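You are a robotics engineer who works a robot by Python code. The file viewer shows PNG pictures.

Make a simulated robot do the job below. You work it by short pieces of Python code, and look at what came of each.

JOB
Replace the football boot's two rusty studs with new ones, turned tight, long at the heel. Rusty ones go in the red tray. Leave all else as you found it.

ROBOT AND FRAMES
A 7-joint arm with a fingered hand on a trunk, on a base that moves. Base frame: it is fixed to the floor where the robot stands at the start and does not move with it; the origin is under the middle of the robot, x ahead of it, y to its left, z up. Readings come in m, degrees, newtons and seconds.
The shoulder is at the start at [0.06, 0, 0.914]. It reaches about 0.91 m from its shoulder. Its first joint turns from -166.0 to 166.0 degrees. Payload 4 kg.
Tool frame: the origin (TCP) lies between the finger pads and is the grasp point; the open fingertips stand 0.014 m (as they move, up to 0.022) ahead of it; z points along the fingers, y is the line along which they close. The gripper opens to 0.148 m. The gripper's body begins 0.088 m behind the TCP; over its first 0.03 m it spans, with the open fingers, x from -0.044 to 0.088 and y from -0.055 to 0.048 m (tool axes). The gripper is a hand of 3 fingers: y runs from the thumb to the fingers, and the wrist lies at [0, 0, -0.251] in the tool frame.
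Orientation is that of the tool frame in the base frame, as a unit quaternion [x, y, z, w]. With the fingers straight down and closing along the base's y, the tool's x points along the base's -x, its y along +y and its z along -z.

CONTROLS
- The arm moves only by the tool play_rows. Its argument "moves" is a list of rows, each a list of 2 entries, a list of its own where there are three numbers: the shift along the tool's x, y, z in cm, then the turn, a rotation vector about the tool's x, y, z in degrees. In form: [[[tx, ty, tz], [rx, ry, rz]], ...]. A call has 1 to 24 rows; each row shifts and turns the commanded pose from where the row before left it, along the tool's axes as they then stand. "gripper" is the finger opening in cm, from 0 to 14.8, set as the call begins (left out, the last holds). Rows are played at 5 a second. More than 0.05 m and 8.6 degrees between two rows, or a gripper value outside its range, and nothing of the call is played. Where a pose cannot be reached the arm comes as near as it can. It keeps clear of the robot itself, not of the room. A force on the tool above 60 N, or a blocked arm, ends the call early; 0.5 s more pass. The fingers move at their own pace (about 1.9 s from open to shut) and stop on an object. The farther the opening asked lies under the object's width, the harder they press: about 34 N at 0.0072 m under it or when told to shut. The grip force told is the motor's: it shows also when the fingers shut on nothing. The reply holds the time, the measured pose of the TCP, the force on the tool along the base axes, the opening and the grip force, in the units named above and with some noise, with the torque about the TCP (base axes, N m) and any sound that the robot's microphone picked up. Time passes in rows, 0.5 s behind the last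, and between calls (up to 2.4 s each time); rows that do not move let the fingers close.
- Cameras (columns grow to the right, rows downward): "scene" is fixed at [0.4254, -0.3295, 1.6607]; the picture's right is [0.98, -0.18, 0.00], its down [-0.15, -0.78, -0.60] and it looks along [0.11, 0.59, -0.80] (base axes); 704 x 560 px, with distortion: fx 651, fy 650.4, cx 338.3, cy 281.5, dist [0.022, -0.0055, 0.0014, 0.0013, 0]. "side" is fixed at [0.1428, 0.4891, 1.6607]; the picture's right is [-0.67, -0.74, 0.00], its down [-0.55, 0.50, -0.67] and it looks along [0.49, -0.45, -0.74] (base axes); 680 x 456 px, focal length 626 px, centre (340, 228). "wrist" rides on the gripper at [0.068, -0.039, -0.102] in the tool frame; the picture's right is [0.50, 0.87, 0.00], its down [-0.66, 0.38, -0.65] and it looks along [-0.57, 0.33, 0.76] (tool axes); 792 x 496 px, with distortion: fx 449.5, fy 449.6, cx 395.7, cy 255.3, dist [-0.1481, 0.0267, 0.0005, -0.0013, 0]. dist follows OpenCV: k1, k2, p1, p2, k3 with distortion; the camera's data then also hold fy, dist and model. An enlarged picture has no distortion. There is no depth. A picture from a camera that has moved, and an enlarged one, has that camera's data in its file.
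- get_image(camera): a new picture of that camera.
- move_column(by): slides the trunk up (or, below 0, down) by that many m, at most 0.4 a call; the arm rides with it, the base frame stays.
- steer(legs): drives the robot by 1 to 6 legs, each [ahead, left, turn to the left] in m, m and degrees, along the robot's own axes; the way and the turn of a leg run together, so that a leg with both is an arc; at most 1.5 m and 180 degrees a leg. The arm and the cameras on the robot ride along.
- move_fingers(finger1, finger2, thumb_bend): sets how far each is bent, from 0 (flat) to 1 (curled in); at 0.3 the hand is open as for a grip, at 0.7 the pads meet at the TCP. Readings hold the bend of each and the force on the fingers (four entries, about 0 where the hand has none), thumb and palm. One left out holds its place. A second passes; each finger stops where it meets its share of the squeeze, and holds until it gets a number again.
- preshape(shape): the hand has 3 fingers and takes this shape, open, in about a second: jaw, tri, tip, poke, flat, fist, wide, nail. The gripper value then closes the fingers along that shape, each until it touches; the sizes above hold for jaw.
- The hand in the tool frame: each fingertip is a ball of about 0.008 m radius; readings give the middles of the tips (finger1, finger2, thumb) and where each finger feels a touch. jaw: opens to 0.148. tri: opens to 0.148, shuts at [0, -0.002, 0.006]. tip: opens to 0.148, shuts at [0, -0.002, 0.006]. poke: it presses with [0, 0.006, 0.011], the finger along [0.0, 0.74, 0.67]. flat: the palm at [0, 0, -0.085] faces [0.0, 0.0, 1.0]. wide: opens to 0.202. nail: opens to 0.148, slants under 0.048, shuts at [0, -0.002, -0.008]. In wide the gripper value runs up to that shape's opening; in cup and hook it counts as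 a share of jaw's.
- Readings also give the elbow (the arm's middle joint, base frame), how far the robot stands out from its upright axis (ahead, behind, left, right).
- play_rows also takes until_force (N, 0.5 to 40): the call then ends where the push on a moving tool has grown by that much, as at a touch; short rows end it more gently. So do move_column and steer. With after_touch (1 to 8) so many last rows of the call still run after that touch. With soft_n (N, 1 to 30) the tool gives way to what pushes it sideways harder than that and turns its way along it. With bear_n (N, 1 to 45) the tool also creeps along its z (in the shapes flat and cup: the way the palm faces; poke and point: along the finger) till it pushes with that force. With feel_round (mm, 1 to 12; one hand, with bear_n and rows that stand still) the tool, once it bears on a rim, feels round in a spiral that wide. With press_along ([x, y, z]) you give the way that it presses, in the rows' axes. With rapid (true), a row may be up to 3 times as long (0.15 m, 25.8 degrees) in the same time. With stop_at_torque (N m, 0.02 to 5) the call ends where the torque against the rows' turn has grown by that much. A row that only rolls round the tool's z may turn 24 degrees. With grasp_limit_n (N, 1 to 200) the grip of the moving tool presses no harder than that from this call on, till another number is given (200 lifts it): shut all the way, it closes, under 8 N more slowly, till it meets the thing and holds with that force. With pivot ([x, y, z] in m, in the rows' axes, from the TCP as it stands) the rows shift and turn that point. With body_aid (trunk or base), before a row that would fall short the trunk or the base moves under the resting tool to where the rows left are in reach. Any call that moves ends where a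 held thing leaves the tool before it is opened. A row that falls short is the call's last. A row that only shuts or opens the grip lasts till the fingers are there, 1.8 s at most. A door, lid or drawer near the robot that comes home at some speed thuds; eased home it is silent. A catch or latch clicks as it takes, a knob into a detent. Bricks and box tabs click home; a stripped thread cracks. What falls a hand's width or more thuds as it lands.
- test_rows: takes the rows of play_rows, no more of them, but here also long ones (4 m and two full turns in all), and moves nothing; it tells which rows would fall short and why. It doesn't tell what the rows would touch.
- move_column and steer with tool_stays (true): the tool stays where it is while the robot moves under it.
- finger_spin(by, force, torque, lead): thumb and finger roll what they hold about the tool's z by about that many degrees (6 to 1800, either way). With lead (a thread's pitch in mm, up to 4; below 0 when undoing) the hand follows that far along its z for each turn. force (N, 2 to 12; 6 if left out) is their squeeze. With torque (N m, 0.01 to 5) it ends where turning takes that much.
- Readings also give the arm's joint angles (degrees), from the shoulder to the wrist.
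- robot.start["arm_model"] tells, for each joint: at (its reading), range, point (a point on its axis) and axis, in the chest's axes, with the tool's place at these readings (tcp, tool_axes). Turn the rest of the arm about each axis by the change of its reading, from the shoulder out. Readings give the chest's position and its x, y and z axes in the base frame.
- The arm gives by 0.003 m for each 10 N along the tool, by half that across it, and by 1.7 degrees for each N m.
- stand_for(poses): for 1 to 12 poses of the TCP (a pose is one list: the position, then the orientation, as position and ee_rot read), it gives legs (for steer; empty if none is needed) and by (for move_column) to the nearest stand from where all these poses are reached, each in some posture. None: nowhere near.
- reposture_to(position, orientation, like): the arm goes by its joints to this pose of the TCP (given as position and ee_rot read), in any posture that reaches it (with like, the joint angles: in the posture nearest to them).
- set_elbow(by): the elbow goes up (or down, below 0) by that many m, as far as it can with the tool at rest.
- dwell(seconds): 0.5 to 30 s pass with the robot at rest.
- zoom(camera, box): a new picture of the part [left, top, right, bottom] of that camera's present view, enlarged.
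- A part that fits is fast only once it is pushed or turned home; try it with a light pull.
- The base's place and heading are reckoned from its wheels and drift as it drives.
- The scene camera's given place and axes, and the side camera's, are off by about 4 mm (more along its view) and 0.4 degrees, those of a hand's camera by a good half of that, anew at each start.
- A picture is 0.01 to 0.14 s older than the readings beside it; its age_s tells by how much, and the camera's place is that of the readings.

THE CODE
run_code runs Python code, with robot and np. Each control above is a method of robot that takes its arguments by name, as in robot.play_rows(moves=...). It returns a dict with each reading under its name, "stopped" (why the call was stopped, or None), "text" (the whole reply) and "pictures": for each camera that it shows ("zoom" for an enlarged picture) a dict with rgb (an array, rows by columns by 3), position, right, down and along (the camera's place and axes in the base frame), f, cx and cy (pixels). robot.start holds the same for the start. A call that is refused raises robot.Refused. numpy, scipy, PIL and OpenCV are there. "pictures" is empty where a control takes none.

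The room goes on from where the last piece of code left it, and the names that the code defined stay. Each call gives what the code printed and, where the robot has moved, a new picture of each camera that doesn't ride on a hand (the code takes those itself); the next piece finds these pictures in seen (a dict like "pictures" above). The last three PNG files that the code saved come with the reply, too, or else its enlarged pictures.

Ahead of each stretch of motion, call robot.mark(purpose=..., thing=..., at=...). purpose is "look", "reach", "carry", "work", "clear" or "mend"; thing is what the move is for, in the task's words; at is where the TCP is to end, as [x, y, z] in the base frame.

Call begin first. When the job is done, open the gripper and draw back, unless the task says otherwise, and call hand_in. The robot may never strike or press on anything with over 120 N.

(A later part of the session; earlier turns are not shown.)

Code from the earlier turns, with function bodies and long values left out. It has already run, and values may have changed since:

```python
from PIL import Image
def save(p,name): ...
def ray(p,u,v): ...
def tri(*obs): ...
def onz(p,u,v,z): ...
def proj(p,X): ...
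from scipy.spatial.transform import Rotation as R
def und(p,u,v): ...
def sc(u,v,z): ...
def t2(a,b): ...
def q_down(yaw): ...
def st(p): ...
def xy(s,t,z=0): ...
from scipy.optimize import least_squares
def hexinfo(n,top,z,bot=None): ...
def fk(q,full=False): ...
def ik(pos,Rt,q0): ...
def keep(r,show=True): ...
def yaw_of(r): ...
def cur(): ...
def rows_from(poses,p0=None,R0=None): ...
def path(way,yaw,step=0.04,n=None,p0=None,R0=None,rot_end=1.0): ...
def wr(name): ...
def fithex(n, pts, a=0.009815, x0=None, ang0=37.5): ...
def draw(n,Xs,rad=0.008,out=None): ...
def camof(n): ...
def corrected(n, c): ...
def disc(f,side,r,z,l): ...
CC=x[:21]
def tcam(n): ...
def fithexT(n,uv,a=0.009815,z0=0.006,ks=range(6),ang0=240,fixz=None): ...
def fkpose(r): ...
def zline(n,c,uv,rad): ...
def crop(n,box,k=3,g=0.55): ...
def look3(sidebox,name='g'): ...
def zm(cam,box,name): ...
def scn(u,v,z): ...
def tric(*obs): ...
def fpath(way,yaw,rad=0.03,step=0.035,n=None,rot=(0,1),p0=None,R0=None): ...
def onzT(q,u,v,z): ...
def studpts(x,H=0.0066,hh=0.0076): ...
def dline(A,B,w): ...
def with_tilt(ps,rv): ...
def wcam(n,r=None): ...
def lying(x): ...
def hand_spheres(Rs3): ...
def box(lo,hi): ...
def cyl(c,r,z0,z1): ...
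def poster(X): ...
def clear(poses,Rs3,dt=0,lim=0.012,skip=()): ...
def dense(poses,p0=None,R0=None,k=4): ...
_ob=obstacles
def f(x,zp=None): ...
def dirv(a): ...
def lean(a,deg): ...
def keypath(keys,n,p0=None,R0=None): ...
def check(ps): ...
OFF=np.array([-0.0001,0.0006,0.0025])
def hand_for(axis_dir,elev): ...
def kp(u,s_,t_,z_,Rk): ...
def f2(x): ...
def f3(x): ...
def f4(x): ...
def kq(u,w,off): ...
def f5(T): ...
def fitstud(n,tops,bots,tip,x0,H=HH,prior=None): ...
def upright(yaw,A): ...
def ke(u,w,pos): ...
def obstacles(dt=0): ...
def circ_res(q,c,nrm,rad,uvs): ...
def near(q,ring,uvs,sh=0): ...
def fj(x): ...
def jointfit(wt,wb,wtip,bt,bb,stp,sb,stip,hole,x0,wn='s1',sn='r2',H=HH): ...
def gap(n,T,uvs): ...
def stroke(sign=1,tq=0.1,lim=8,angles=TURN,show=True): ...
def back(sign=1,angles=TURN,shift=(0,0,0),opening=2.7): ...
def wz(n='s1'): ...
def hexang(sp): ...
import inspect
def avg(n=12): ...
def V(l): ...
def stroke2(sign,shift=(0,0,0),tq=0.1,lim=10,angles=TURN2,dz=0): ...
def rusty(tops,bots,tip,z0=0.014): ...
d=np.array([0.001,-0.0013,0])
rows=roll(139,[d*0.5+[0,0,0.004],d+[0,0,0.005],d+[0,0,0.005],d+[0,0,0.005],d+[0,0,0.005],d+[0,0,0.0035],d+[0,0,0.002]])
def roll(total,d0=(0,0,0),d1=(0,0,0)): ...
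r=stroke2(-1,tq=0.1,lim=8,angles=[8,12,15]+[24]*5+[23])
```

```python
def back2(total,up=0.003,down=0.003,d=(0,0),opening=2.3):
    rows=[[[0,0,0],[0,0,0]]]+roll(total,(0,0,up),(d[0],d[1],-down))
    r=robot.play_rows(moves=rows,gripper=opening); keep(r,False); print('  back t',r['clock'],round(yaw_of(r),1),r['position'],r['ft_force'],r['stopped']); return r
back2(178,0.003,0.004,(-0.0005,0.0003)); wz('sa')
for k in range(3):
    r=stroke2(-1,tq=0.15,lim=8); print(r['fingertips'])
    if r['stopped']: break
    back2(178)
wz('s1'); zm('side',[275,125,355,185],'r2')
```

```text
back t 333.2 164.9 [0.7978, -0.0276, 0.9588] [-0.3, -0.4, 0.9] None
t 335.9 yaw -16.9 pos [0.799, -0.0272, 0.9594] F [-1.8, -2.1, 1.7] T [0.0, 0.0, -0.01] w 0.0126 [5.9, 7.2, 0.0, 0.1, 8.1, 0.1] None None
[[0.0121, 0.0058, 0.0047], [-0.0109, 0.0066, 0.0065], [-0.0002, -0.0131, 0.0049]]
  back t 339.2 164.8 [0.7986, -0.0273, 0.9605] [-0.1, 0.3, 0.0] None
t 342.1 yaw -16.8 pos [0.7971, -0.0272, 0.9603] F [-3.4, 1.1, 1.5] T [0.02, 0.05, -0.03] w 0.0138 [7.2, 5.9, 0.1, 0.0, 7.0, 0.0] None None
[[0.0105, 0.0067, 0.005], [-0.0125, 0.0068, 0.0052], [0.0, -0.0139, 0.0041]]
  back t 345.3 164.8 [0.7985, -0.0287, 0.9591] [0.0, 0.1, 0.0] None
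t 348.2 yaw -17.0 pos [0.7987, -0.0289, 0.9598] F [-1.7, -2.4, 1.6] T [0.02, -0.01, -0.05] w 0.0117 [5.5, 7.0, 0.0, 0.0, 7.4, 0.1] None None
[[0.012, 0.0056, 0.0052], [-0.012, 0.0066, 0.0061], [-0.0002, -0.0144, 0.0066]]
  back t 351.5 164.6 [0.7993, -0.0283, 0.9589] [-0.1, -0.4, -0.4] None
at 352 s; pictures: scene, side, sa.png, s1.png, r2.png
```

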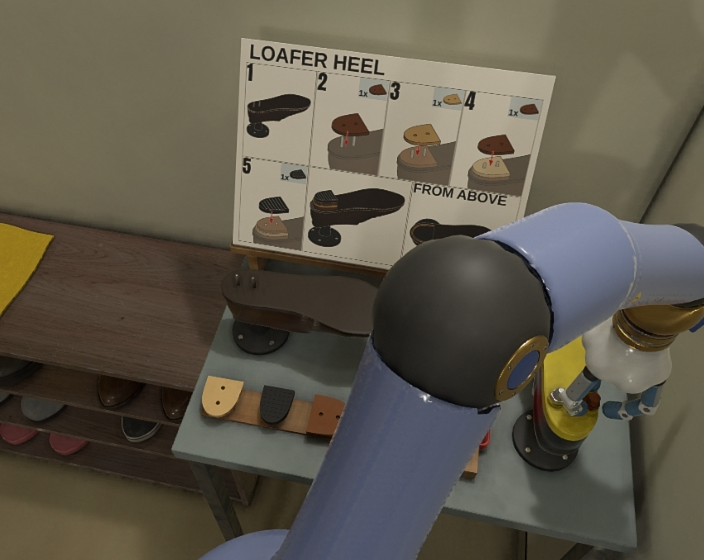

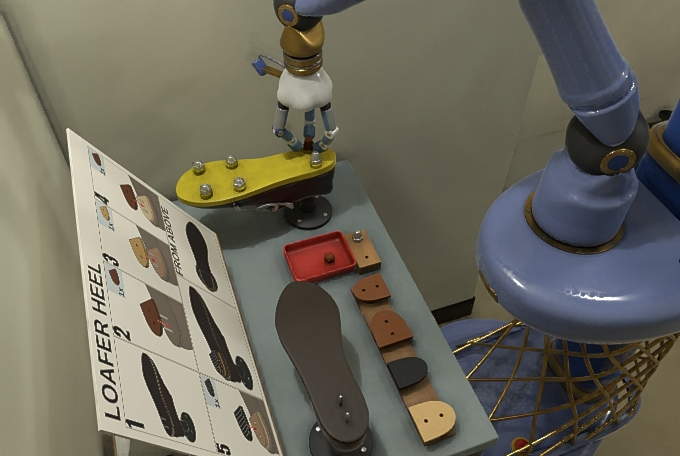

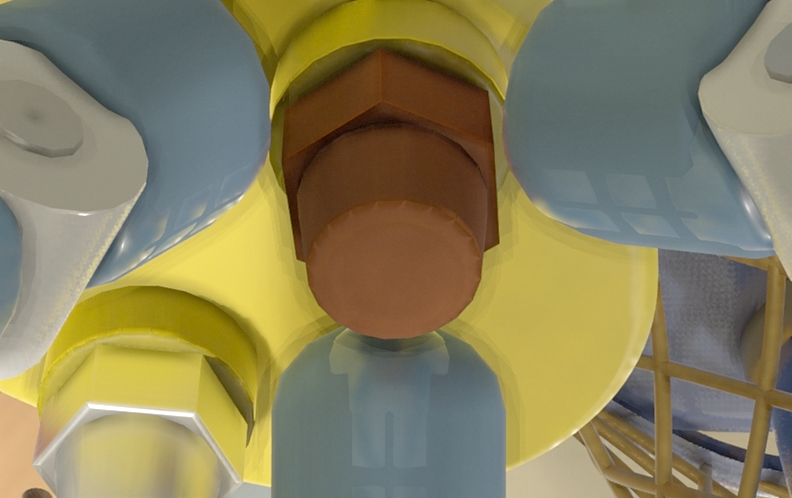

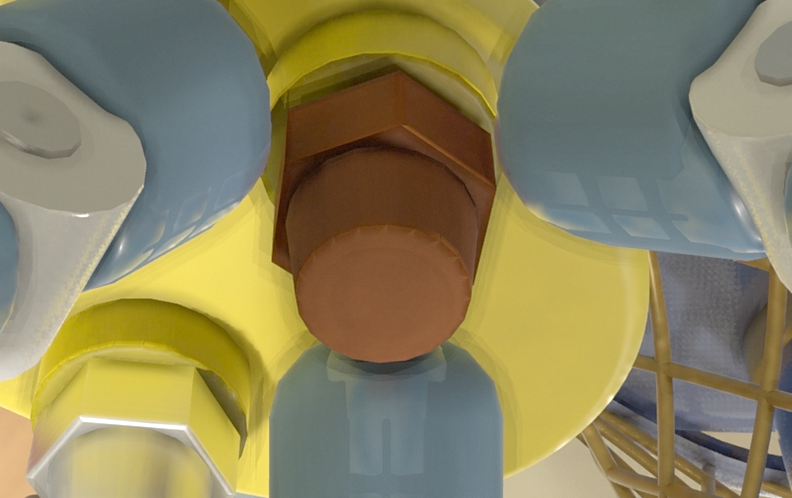

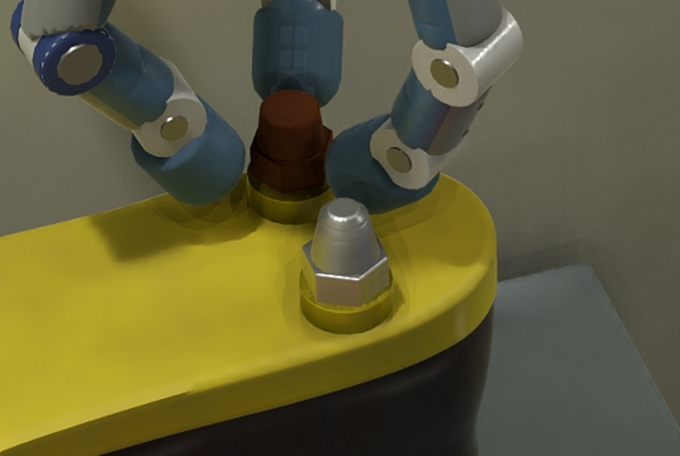

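```python
T=rusty([(404,124),(496,186),(273,262),(285,165)],[(398,68),(490,130),(287,110)],(383,293),0.008)
print('gap',gap('s1',T,[(380,53),(310,72),(450,72),(272,108),(495,118)]))
```

```text
T [-0.0012 -0.0006  0.0082] A [-0.0032 -0.0199  0.9998] hexang 6.5 [-3.3 -0.7  0.5  0.2  0.  -0.5  0.3 -1.2 -0.   1.1 -0.2  0.9  0.5 -1.2
  2.3  1.4]
world [ 0.7982 -0.0275  0.9507] stud-TCP [-0.0011  0.0008 -0.0082]
gap (np.float64(0.001228448857190468), array([ 0.3,  1.2, -1.9,  2. , -1.8]))
at 352 s; pictures: none, as the robot has not moved
```

```python
for k in range(4):
    r=stroke2(-1,tq=0.15,lim=8); print(r['fingertips'])
    if r['stopped']: break
    back2(178,0.003,0.0026 if k<3 else 0.006)
wz('s1'); zm('side',[275,125,355,185],'r2')
```

```text
t 354.1 yaw -17.0 pos [0.799, -0.0284, 0.959] F [-2.4, 0.5, 2.0] T [-0.01, 0.05, 0.01] w 0.0166 [4.6, 2.8, 0.1, 0.1, 3.1, 0.0] None None
[[0.0125, 0.0055, 0.0048], [-0.0117, 0.0067, 0.0047], [0.0005, -0.0141, 0.0055]]
  back t 357.2 164.9 [0.7991, -0.0283, 0.9584] [-0.2, 0.7, -0.8] None
t 360.1 yaw -17.1 pos [0.7981, -0.0294, 0.9605] F [-1.0, -0.9, 3.5] T [-0.02, 0.03, 0.02] w 0.0117 [6.1, 7.6, 0.0, 0.0, 8.3, 0.0] None None
[[0.0115, 0.0076, 0.0041], [-0.012, 0.0075, 0.0055], [0.0, -0.013, 0.0064]]
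  back t 363.3 164.8 [0.7996, -0.028, 0.961] [0.4, 0.6, 0.7] None
t 366.4 yaw -16.9 pos [0.7973, -0.0286, 0.9607] F [-2.4, -1.0, 4.4] T [0.0, 0.07, -0.03] w 0.0106 [6.3, 4.7, 0.0, 0.0, 5.5, 0.0] None None
[[0.0118, 0.0061, 0.0064], [-0.0126, 0.0061, 0.0054], [0.0003, -0.0131, 0.0054]]
  back t 370.1 164.5 [0.7994, -0.0274, 0.9586] [-0.8, 0.6, -0.9] None
t 372.7 yaw -16.8 pos [0.7975, -0.0279, 0.9614] F [-1.2, -0.8, 1.3] T [-0.01, 0.05, 0.01] w 0.0117 [7.6, 6.8, 0.0, 0.0, 7.3, 0.0] None None
[[0.0116, 0.0058, 0.0062], [-0.0122, 0.0072, 0.0054], [-0.0006, -0.0132, 0.0065]]
  back t 376.0 164.8 [0.7993, -0.0279, 0.9573] [-0.2, 0.4, 0.0] None
at 376 s; pictures: scene, side, s1.png, r2.png
```

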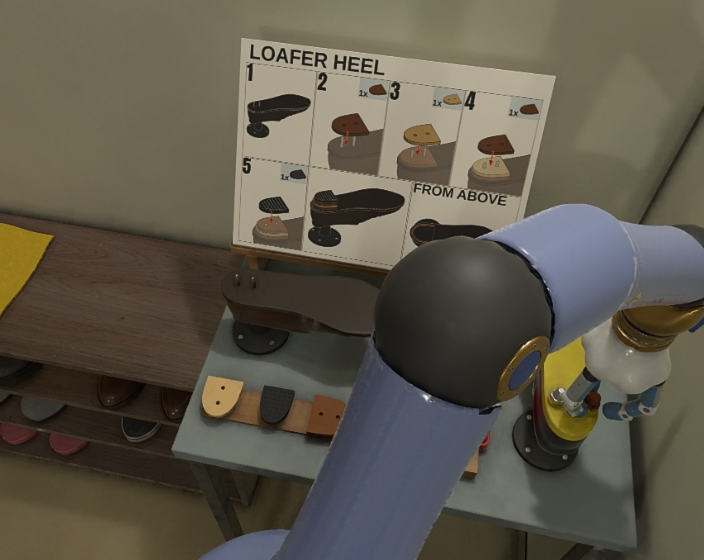

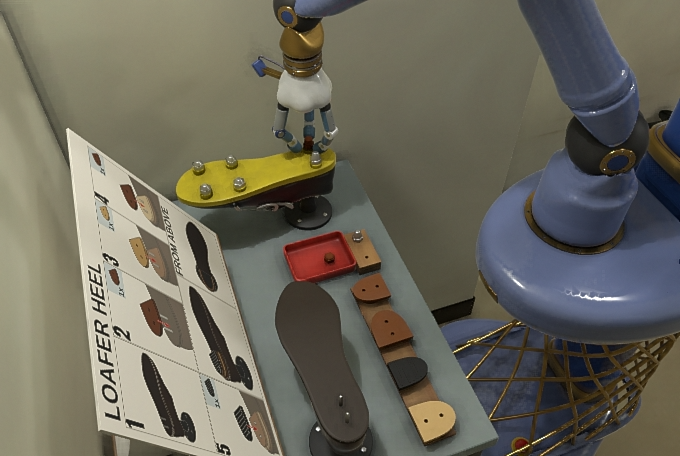

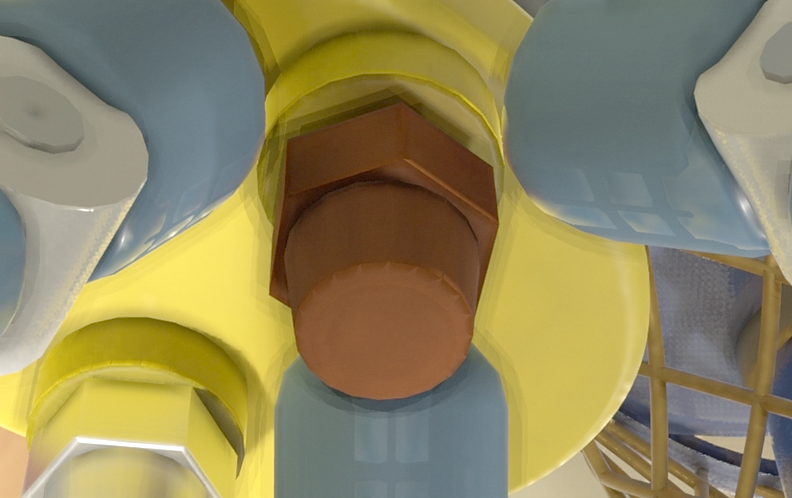

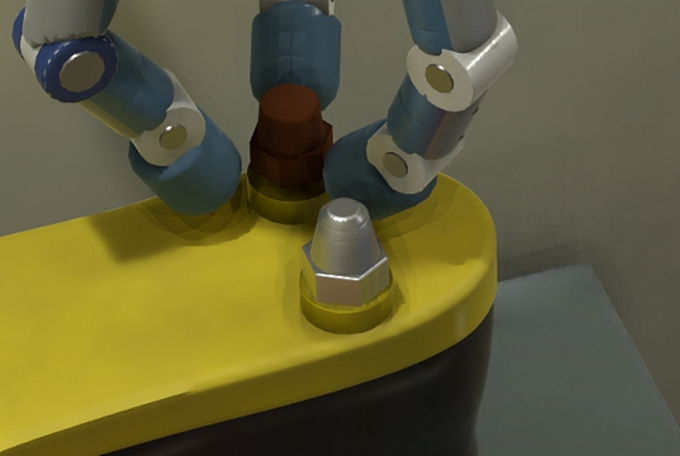

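```python
T=rusty([(405,158),(499,224),(270,296),(285,198)],[(401,103),(494,168),(287,143)],(383,331),0.005)
print('gap',gap('s1',T,[(380,74),(310,91),(450,92),(268,130),(495,140)]))
zm('side',[270,215,400,302],'t1')
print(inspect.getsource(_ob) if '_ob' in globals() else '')
```

```text
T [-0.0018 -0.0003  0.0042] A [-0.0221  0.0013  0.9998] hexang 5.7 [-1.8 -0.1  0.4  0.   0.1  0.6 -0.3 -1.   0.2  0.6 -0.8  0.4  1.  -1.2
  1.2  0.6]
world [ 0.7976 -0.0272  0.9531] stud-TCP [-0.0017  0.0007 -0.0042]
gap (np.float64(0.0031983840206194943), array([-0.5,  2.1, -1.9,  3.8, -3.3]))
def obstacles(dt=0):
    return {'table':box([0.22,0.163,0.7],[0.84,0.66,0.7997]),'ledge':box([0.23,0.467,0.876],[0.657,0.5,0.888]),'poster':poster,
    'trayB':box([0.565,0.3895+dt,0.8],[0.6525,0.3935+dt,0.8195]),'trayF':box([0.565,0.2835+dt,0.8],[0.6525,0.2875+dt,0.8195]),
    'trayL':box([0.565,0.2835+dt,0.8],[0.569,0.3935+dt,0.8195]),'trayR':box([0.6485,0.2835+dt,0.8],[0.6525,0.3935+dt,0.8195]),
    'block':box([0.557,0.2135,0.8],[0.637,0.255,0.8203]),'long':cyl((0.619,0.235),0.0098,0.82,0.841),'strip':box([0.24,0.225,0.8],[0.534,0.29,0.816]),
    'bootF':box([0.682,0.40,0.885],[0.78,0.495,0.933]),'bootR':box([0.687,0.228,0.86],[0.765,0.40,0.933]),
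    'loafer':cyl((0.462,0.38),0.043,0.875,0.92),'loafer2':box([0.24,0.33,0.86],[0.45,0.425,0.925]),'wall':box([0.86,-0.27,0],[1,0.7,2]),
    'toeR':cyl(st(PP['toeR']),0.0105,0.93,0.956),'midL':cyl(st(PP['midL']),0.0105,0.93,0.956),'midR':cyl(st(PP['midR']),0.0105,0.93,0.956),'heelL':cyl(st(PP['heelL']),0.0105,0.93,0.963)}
at 376 s; pictures: t1.png
```

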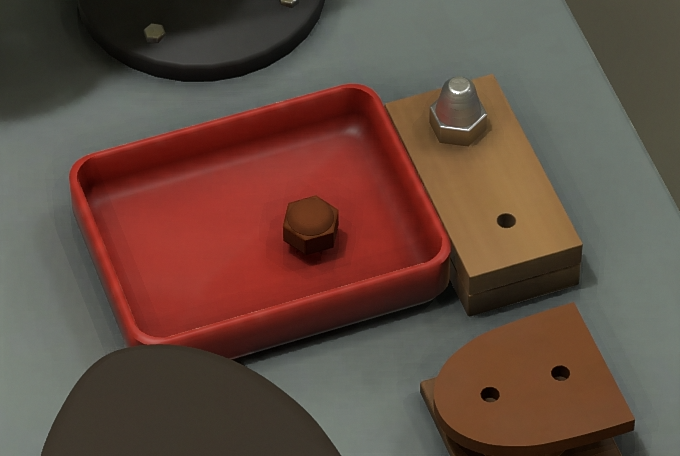

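```python
robot.mark(purpose='work',thing='rusty heel stud',at=[0.798,-0.028,0.957])
r=stroke2(-1,shift=(-0.08,-0.02,0),tq=0.15,lim=8); print(r['fingertips'],r.get('touch'))
if not r['stopped']:
    robot.mark(purpose='carry',thing='rusty heel stud',at=[0.798,-0.028,0.966])
    r=keep(robot.play_rows(moves=[[[0,0,-0.2],[0,0,0]]]*2+[[[0,0,-0.3],[0,0,0]]]*2,until_force=5)); print(r['fingertips'],r['finger forces'])
wz('s1'); zm('side',[275,125,355,185],'r2')
```

```text
t 379.1 yaw -17.1 pos [0.7972, -0.0281, 0.9583] F [-1.0, 0.0, -0.6] T [0.02, 0.01, -0.02] w 0.0134 [6.4, 6.6, 0.0, 0.1, 7.3, 0.0] None None
[[0.0125, 0.0068, 0.0054], [-0.0119, 0.0072, 0.0048], [0.0001, -0.015, 0.006]] [[0.0078, 0.0033, 0.006], [-0.0073, 0.0048, 0.0062], [-0.001, -0.0087, 0.0062]]
t 380.3 pos [0.7979, -0.0262, 0.967] yaw -17.4 F [-0.1, 0.5, 0.1] T [0.01, 0.02, 0.03] w 0.0145 g 6.1 stop None
    {'touch': [[0.0079, 0.0036, 0.0049], [-0.0071, 0.0045, 0.006], [-0.0016, -0.008, 0.0063]], "joints allow a turn about the tool's z of": [260.0, -180.0]}
[[0.0127, 0.0067, 0.0055], [-0.0119, 0.0072, 0.0048], [0.0001, -0.014, 0.0051]] [4.4, 5.1, 0.0, 0.0, 5.3, 0.1]
at 380 s; pictures: scene, side, s1.png, r2.png
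```

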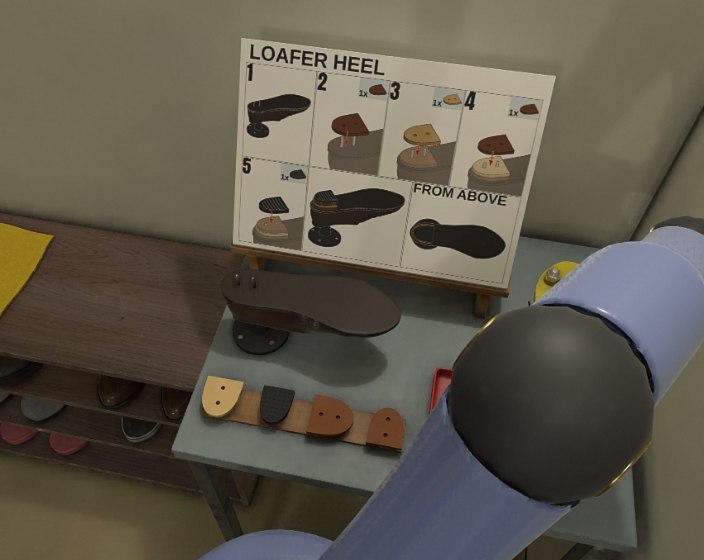

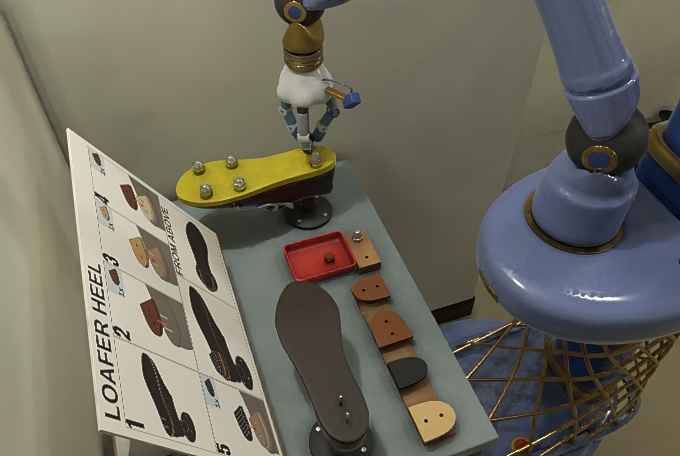

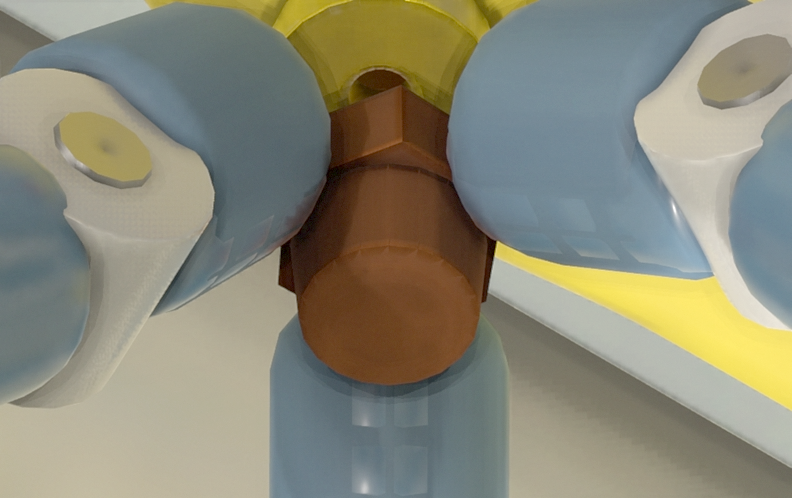

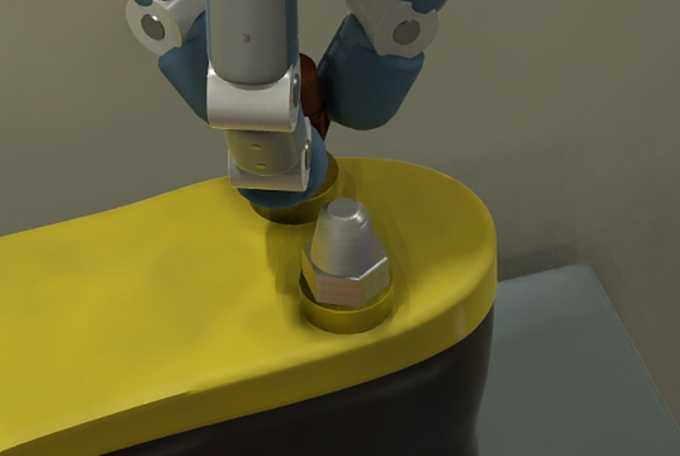

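```python
p,Rr=cur()
D=xy(0.610,0.324,0.8245)
ps=fpath([p+[0,0,0.032],xy(0.606,0.320,0.995),D],37.5,rad=[0.018,0.06],n=20,rot=(0.05,0.7))
check(ps); clear(dense(ps),0.0155,dt=-0.029,lim=0.015)
print(np.round([st(q[0]) for q in ps],3))
clear([(xy(0.610,0.324+k*0.0335,0.8235),R.from_quat(q_down(37.5))) for k in (1,)],0.0197,dt=0,lim=0.03)
```

```text
max step 2.06 4.22 every row is in reach
{'heelL': (np.float64(11.2), 'f10', 0), 'heelLc': (np.float64(12.3), 'f10', 0), 'heelLt': (np.float64(8.6), 'f10', 0), 'trayB': (np.float64(3.9), 'f20', 79), 'trayL': (np.float64(9.6), 'f10', 79), 'table': (np.float64(9.5), 'f10', 79), 'trayR': (np.float64(13.1), 'th0', 79)}
[[0.748 0.28  0.975]
 [0.747 0.28  0.985]
 [0.742 0.282 0.996]
 [0.728 0.285 0.998]
 [0.712 0.29  0.998]
 [0.695 0.295 0.998]
 [0.676 0.3   0.997]
 [0.657 0.305 0.996]
 [0.638 0.311 0.992]
 [0.621 0.316 0.981]
 [0.611 0.32  0.963]
 [0.608 0.321 0.943]
 [0.608 0.322 0.924]
 [0.608 0.322 0.904]
 [0.609 0.323 0.887]
 [0.609 0.323 0.87 ]
 [0.609 0.323 0.855]
 [0.61  0.324 0.843]
 [0.61  0.324 0.832]
 [0.61  0.324 0.824]]
{'table': (np.float64(8.5), 'f10', 0), 'trayB': (np.float64(-2.4), 'f20', 0), 'trayL': (np.float64(6.4), 'f10', 0), 'trayR': (np.float64(9.3), 'th0', 0), 'bootR': (np.float64(20.5), 'th1', 0)}
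at 380 s; pictures: scene, side
```

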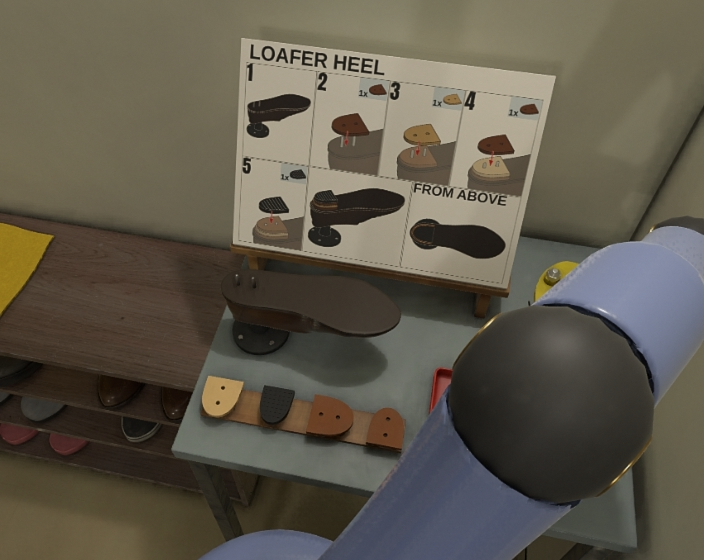

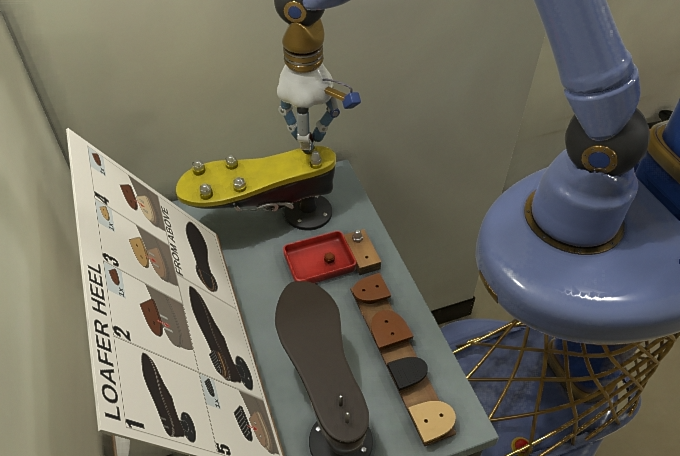

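```python
robot.mark(purpose='carry',thing='rusty heel stud',at=[float(v) for v in D])
r=keep(robot.play_rows(moves=rows_from(ps))); print(r['finger forces'],st(np.array(r['position'])))
wz('s1'); zm('side',[270,215,400,302],'t1'); zm('side',[275,125,355,185],'r2')
```

```text
t 384.6 pos [0.6872, 0.0652, 0.8248] yaw 37.7 F [-0.2, 0.1, -0.2] T [0.0, 0.03, -0.01] w 0.015 g 8.2 stop None
    {'touch': [[0.0087, 0.0038, 0.005], [-0.0072, 0.0047, 0.0052], [-0.0013, -0.0089, 0.0046]], "joints allow a turn about the tool's z of": [300.0, -150.0]}
[6.2, 7.1, 0.1, 0.0, 7.0, 0.0] [0.6105 0.3222 0.8248]
at 385 s; pictures: scene, side, s1.png, t1.png, r2.png
```

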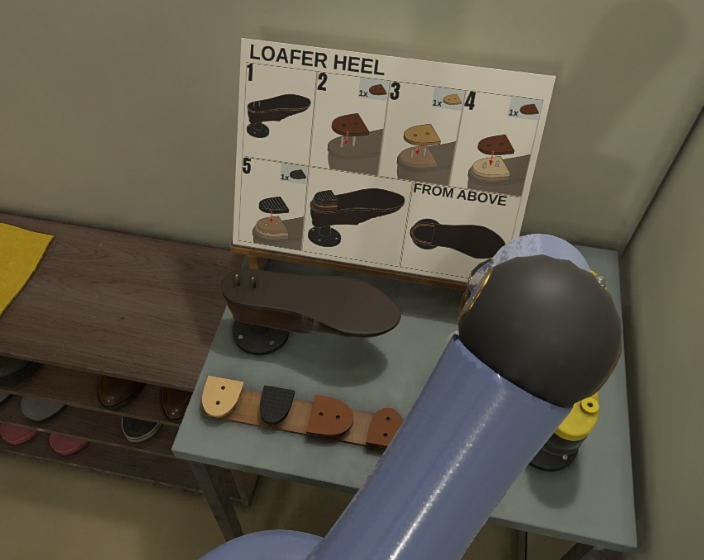

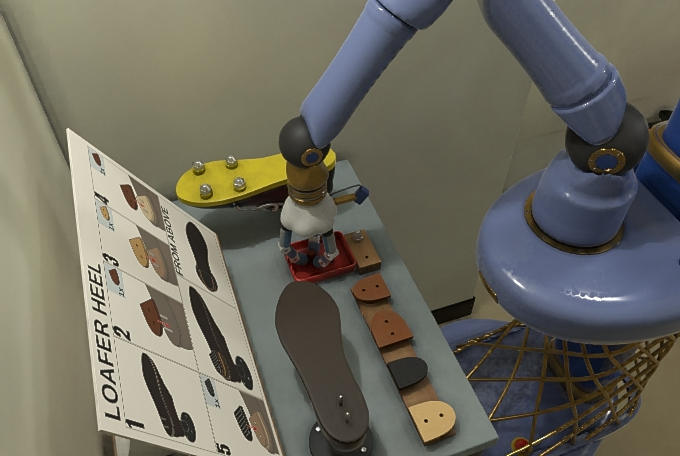

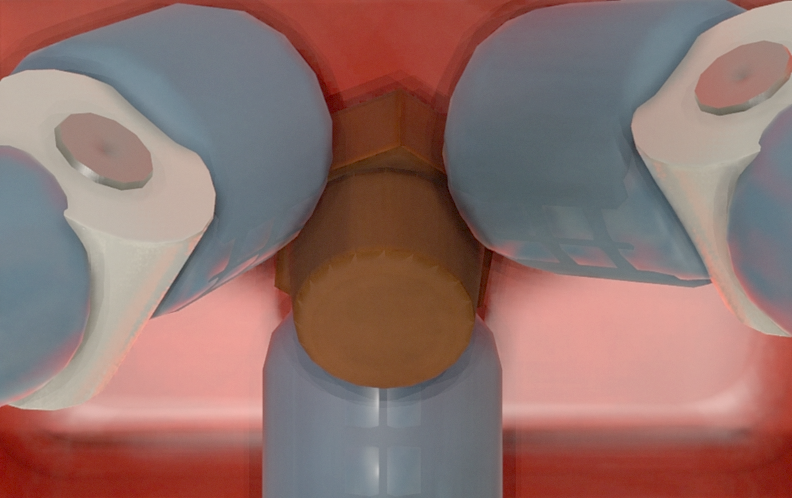

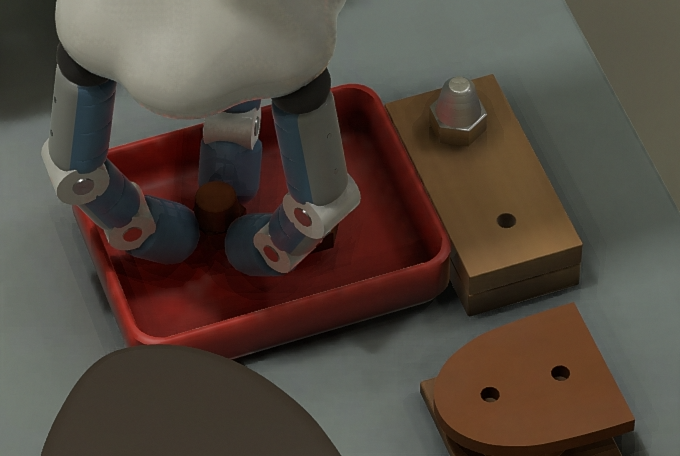

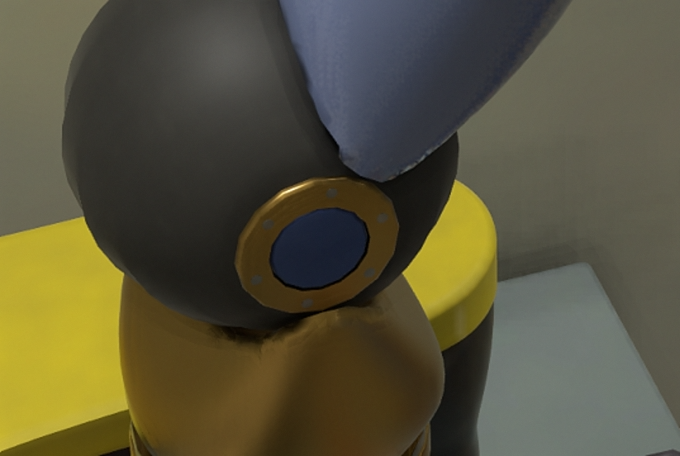

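```python
robot.mark(purpose='carry',thing='rusty heel stud',at=[float(v) for v in xy(0.610,0.324,0.8232)])
r=keep(robot.play_rows(moves=[[[0,0,0.13],[0,0,0]]]))
r=keep(robot.play_rows(moves=[[[0,0,0],[0,0,0]]],gripper=2.3)); print(r.get('heard'))
p,Rr=cur(); etw=np.array(xy(0,1,0))-np.array(xy(0,0,0))
robot.mark(purpose='mend',thing='red tray',at=[float(v) for v in p+etw*0.0335])
ps=[(p+etw*0.0335*(u*u*(3-2*u)*0.6+0.4*u),Rr) for u in np.linspace(0,1,8)[1:]]
r=keep(robot.play_rows(moves=rows_from(ps),until_force=6)); print(r['finger forces'],st(np.array(r['position'])))
zm('side',[270,215,400,302],'t2'); wr('w13')
```

```text
t 385.0 pos [0.6868, 0.0653, 0.8244] yaw 37.5 F [0.1, -0.8, -0.8] T [-0.02, 0.0, -0.01] w 0.015 g 8.5 stop None
    {'touch': [[0.0078, 0.0035, 0.0053], [-0.0068, 0.0047, 0.0049], [-0.002, -0.0089, 0.005]], "joints allow a turn about the tool's z of": [300.0, -150.0]}
t 386.2 pos [0.6868, 0.0653, 0.8242] yaw 37.5 F [0.5, 0.3, 0.1] T [-0.04, -0.03, 0.0] w 0.022 g 0.0 stop None
    {'mean force': [0.06, -0.06, -0.14], "joints allow a turn about the tool's z of": [300.0, -150.0]}
None
t 388.1 pos [0.6977, 0.0967, 0.8241] yaw 37.5 F [0.5, -0.4, 1.1] T [-0.02, -0.03, 0.01] w 0.0226 g 0.0 stop None
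    {'touch': [None, [-0.0311, 0.0176, 0.0017], None], "joints allow a turn about the tool's z of": [300.0, -140.0]}
[0.1, 0.8, 0.1, 0.0, 0.0, 0.0] [0.6082 0.3553 0.8241]
at 388 s; pictures: scene, side, t2.png, w13.png
```

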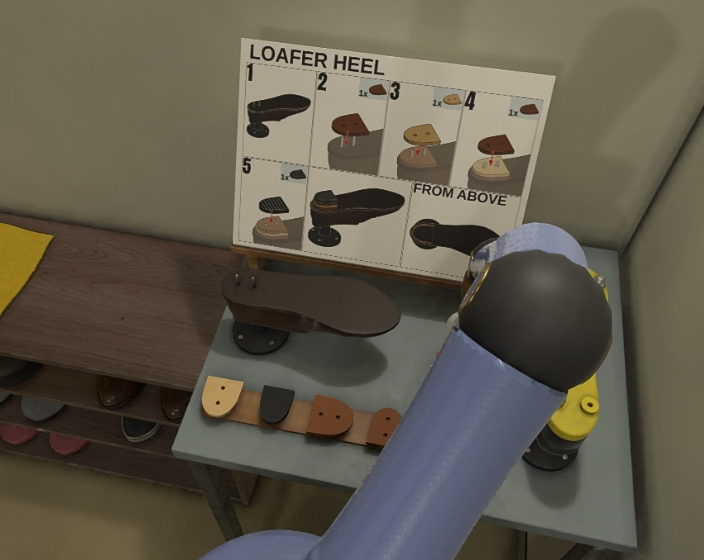

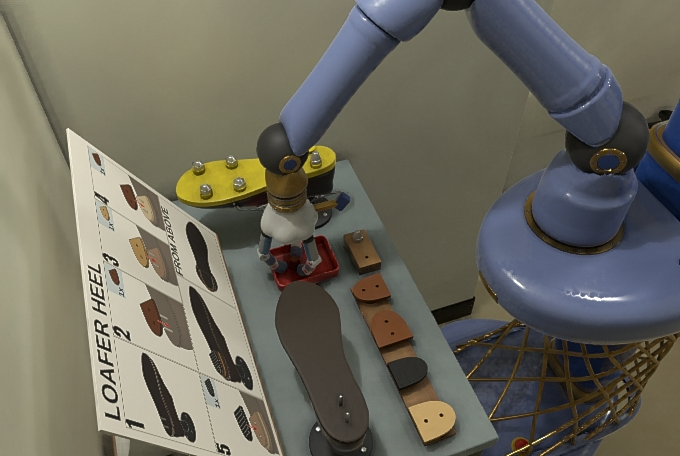

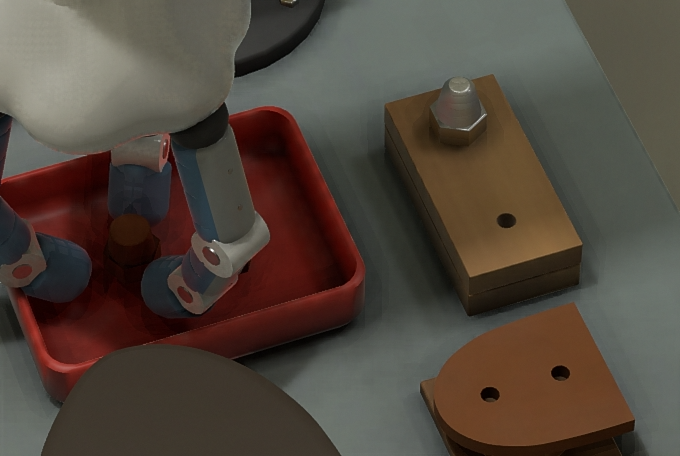

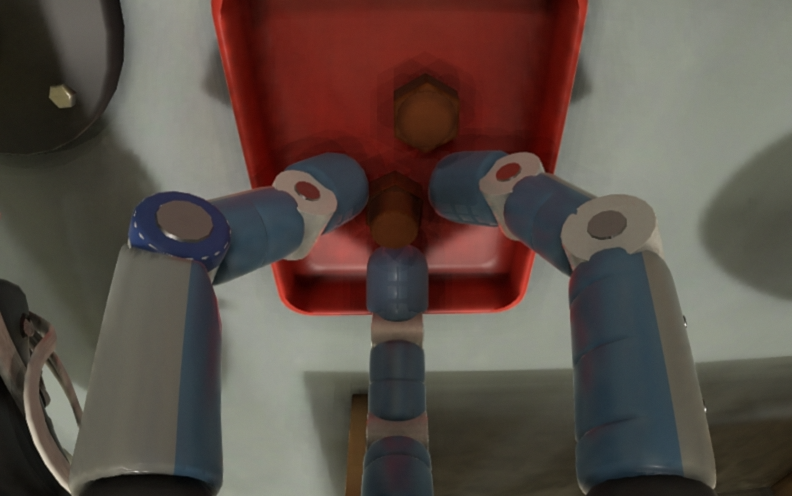

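```python
q1=corrected('t1',CC); q2=corrected('t2',CC)
for a,b in [((366,88),(281,110)),((449,256),(364,281))]:
    print(st(onz(q1,*a,0.8195)),st(onz(q2,*b,0.8195)))
print('long tip',st(onz(q2,459,84,0.841)))
zm('side',[343,224,373,249],'l1'); Image.fromarray(crop('l1',(0,0,2000,2000),1,0.7)).save('l1.png')
zm('side',[290,135,335,170],'r3'); zm('scene',[570,388,610,422],'r4')
```

```text
[0.6461 0.2571 0.8195] [0.6467 0.2876 0.8195]
[0.5679 0.2567 0.8195] [0.5677 0.2864 0.8195]
long tip [0.6193 0.2338 0.841 ]
at 388 s; pictures: l1.png, r3.png, r4.png
```

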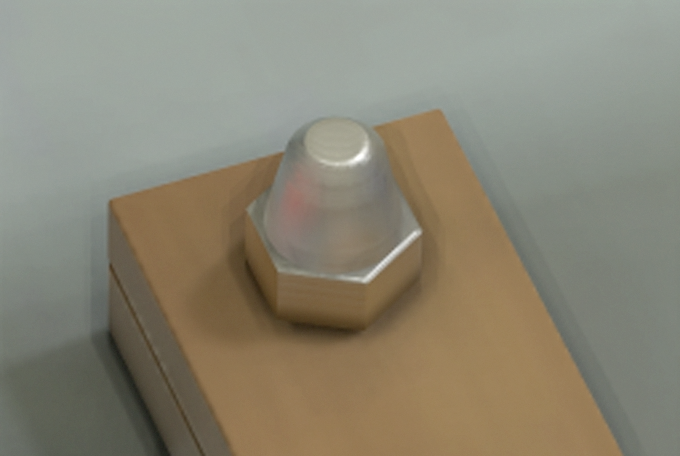

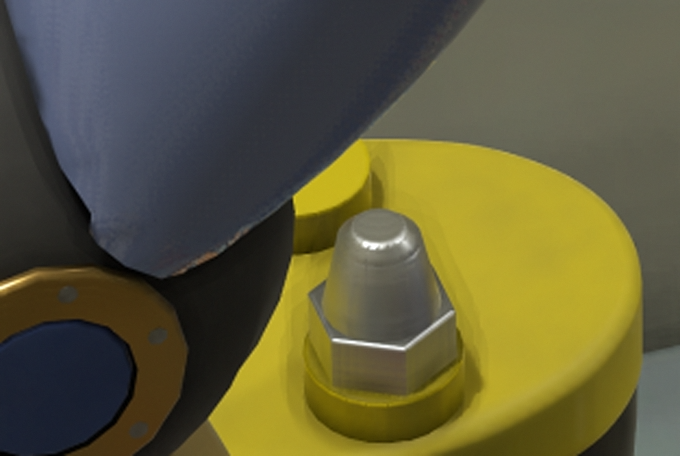

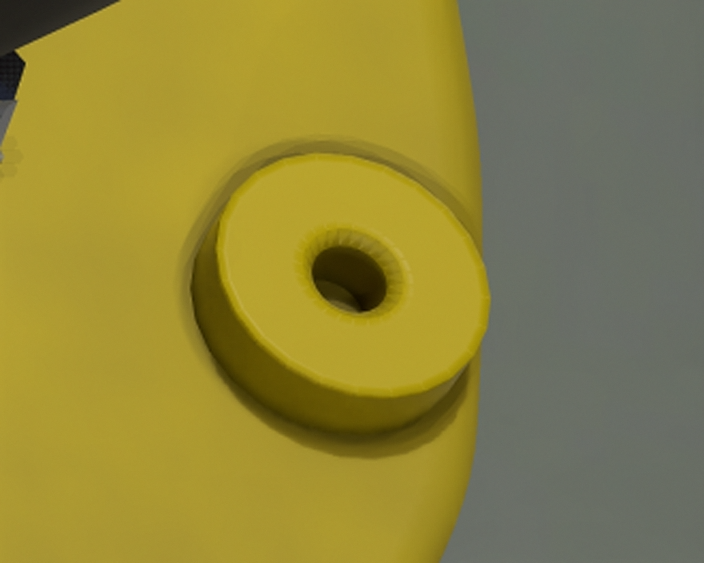

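```python
p,Rr=cur()
LS=xy(0.6194,0.2337,0.8355); A1=xy(0.6194,0.2337,0.858)
ps=fpath([p+[0,0,0.042],xy(0.6194,0.2337,0.880),A1],37.5,rad=[0.024,0.025],n=12)
check(ps); clear(dense(ps),0.0197,dt=0.001,lim=0.015)
print(np.round([st(q[0]) for q in ps],3))
robot.mark(purpose='reach',thing='long new stud',at=[float(v) for v in LS])
r=keep(robot.play_rows(moves=rows_from(ps))); print(st(np.array(r['position'])))
zm('wrist',[320,110,480,240],'s1'); Image.fromarray(crop('s1',(0,0,2000,2000),1,0.8)).save('s1.png'); zm('side',[270,215,400,302],'t2')
```

```text
max step 1.82 0.03 every row is in reach
{'table': (np.float64(10.9), 'f20', 0), 'trayB': (np.float64(1.4), 'f20', 0), 'trayL': (np.float64(7.0), 'f10', 0), 'trayR': (np.float64(11.9), 'th0', 0), 'longT': (np.float64(8.7), 'th0', 47), 'longC': (np.float64(12.7), 'th0', 47)}
[[0.608 0.355 0.832]
 [0.608 0.355 0.843]
 [0.608 0.352 0.856]
 [0.61  0.34  0.867]
 [0.611 0.323 0.87 ]
 [0.613 0.305 0.872]
 [0.614 0.287 0.874]
 [0.616 0.27  0.876]
 [0.618 0.254 0.878]
 [0.619 0.24  0.875]
 [0.619 0.234 0.866]
 [0.619 0.234 0.858]]
t 391.2 pos [0.663, -0.0209, 0.856] yaw 37.6 F [0.1, 0.2, -0.4] T [-0.03, -0.04, -0.01] w 0.023 g 0.0 stop None
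    {"joints allow a turn about the tool's z of": [310.0, -150.0]}
[0.6209 0.2333 0.856 ]
at 391 s; pictures: scene, side, s1.png, t2.png
```

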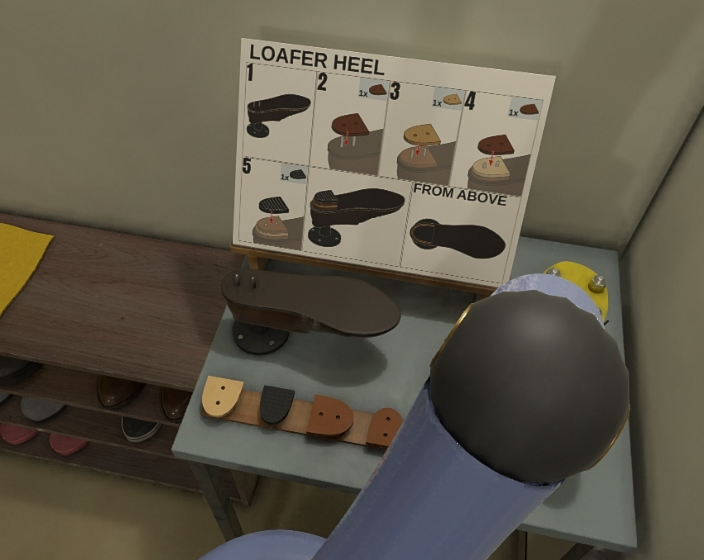

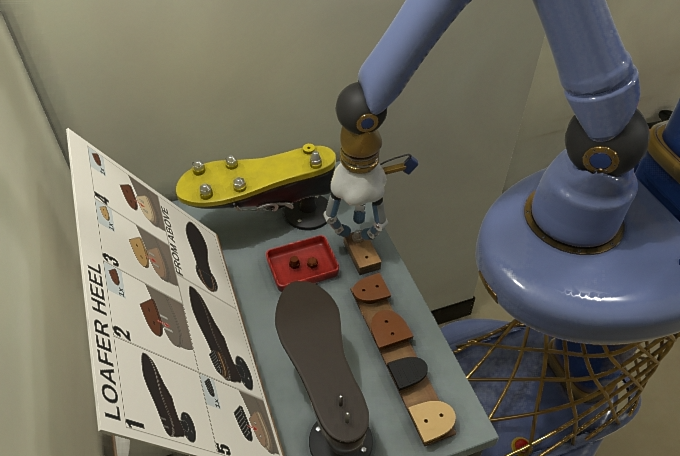

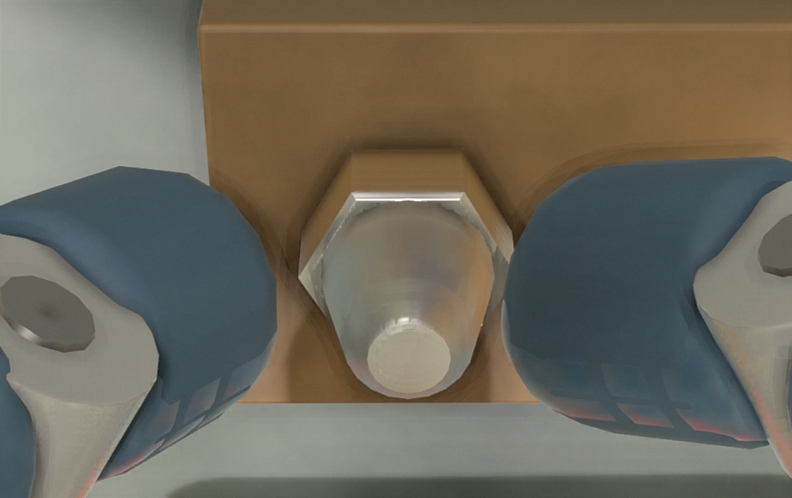

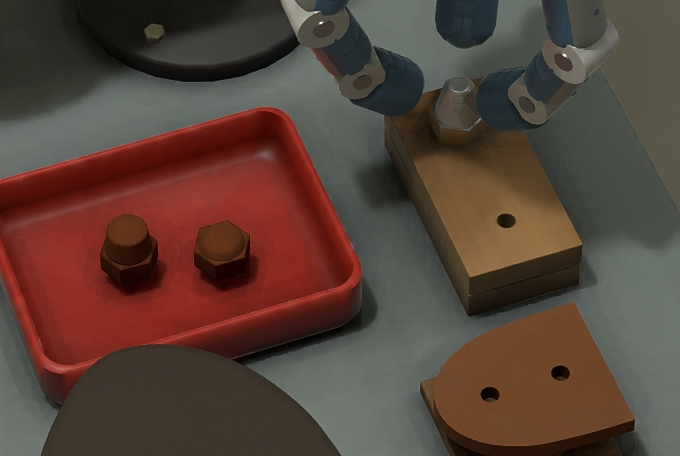

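```python
for H in (0.012,0.0125,0.013,0.0135):
    T,A,sp,res=fitstud('s1',V([(352,192),(466,192),(299,277)]),V([(351,152),(462,151)]),np.array([408,357.]),[0,0,0.03],H=[H,0.008])
    print(H,T,A,sp,res)
p,Rr=cur(); print(Rr.inv().apply([0,0,-1]))
# vertical-constrained fit with free cone height
q=tcam('s1')
def f(x):
    top,bot,tp,_=studpts(np.r_[x[:3],0,0,x[3]],x[4],0.008)
    return np.concatenate(near(q,top,V([(352,192),(466,192),(299,277)]))+near(q,bot,V([(351,152),(462,151)]))+[proj(q,tp)-[408,357.]])
s=least_squares(f,[0,0,0.03,0,0.013],x_scale=[.001,.001,.001,3,.001]); print(s.x[:3]-OFF,s.x[3:],np.round(s.fun,1))
Tl=s.x[:3]-OFF; print(st(p+Rr.apply(Tl)))
# block edges at block-top level
zb=s.x[2]+0.008
for uv in [(200,25),(780,25),(260,403),(520,403),(205,150)]:
    o,d=ray(q,*uv); X=o+d*(zb-o[2])/d[2]-OFF; print(uv,st(p+Rr.apply(X)))
```

```text
0.012 [0.0021 0.0001 0.0255] [0.0014 0.0007 1.    ] -59.75432342471269 [-0.5  1.6 -0.5  1.9 -1.7  1.8  1.7 -2.2  0.2 -0.8  0.7 -2.3]
0.0125 [0.0019 0.0002 0.0259] [-0.0095  0.0072  0.9999] -59.77950256970398 [-0.4  0.8 -0.8  1.1 -1.3  1.4  1.9 -1.7 -0.1 -0.4  0.8 -1.3]
0.013 [0.0017 0.0003 0.0264] [-0.0206  0.0139  0.9997] -59.808969581143735 [-0.3  0.1 -1.1  0.3 -1.   1.   2.  -1.2 -0.4  0.1  0.8 -0.4]
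0.0135 [0.0015 0.0004 0.0267] [-0.0318  0.0208  0.9993] -59.84198942582645 [-0.2 -0.6 -1.4 -0.4 -0.7  0.7  2.2 -0.6 -0.6  0.6  0.8  0.4]
[0.0038 0.0013 1.    ]
[0.0014 0.0005 0.0271] [0.2133 0.0127] [-0.1  1.1 -1.4  1.3 -0.6  0.5  2.  -2.1 -0.8 -0.9  0.8 -0. ]
[0.6199 0.2325 0.8289]
(200, 25) [0.6379 0.2122 0.8209]
(780, 25) [0.5879 0.2123 0.8208]
(260, 403) [0.6346 0.252  0.821 ]
(520, 403) [0.6082 0.2521 0.8209]
(205, 150) [0.6383 0.2239 0.821 ]
at 391 s; pictures: none, as the robot has not moved
```

```python
rows=[[[0.08,0.02,0.45],[0,0,0]],[[0.07,0.02,0.5],[0,0,0]],[[0,0,0.45],[0,0,0]],[[0,0,0.3],[0,0,0]],[[0,0,0.2],[0,0,0]]]
r=keep(robot.play_rows(moves=rows,until_force=2.0)); print(st(np.array(r['position'])),r['finger forces'])
wz('s1'); zm('side',[335,218,385,255],'l1')
```

```text
t 392.6 pos [0.6621, -0.0214, 0.838] yaw 37.6 F [1.1, 0.3, -0.4] T [-0.03, 0.05, 0.0] w 0.023 g 0.0 stop None
    {"joints allow a turn about the tool's z of": [310.0, -150.0]}
[0.6203 0.2325 0.838 ] [0.0, 0.0, 0.1, 0.0, 0.1, 0.0]
at 393 s; pictures: scene, side, s1.png, l1.png
```

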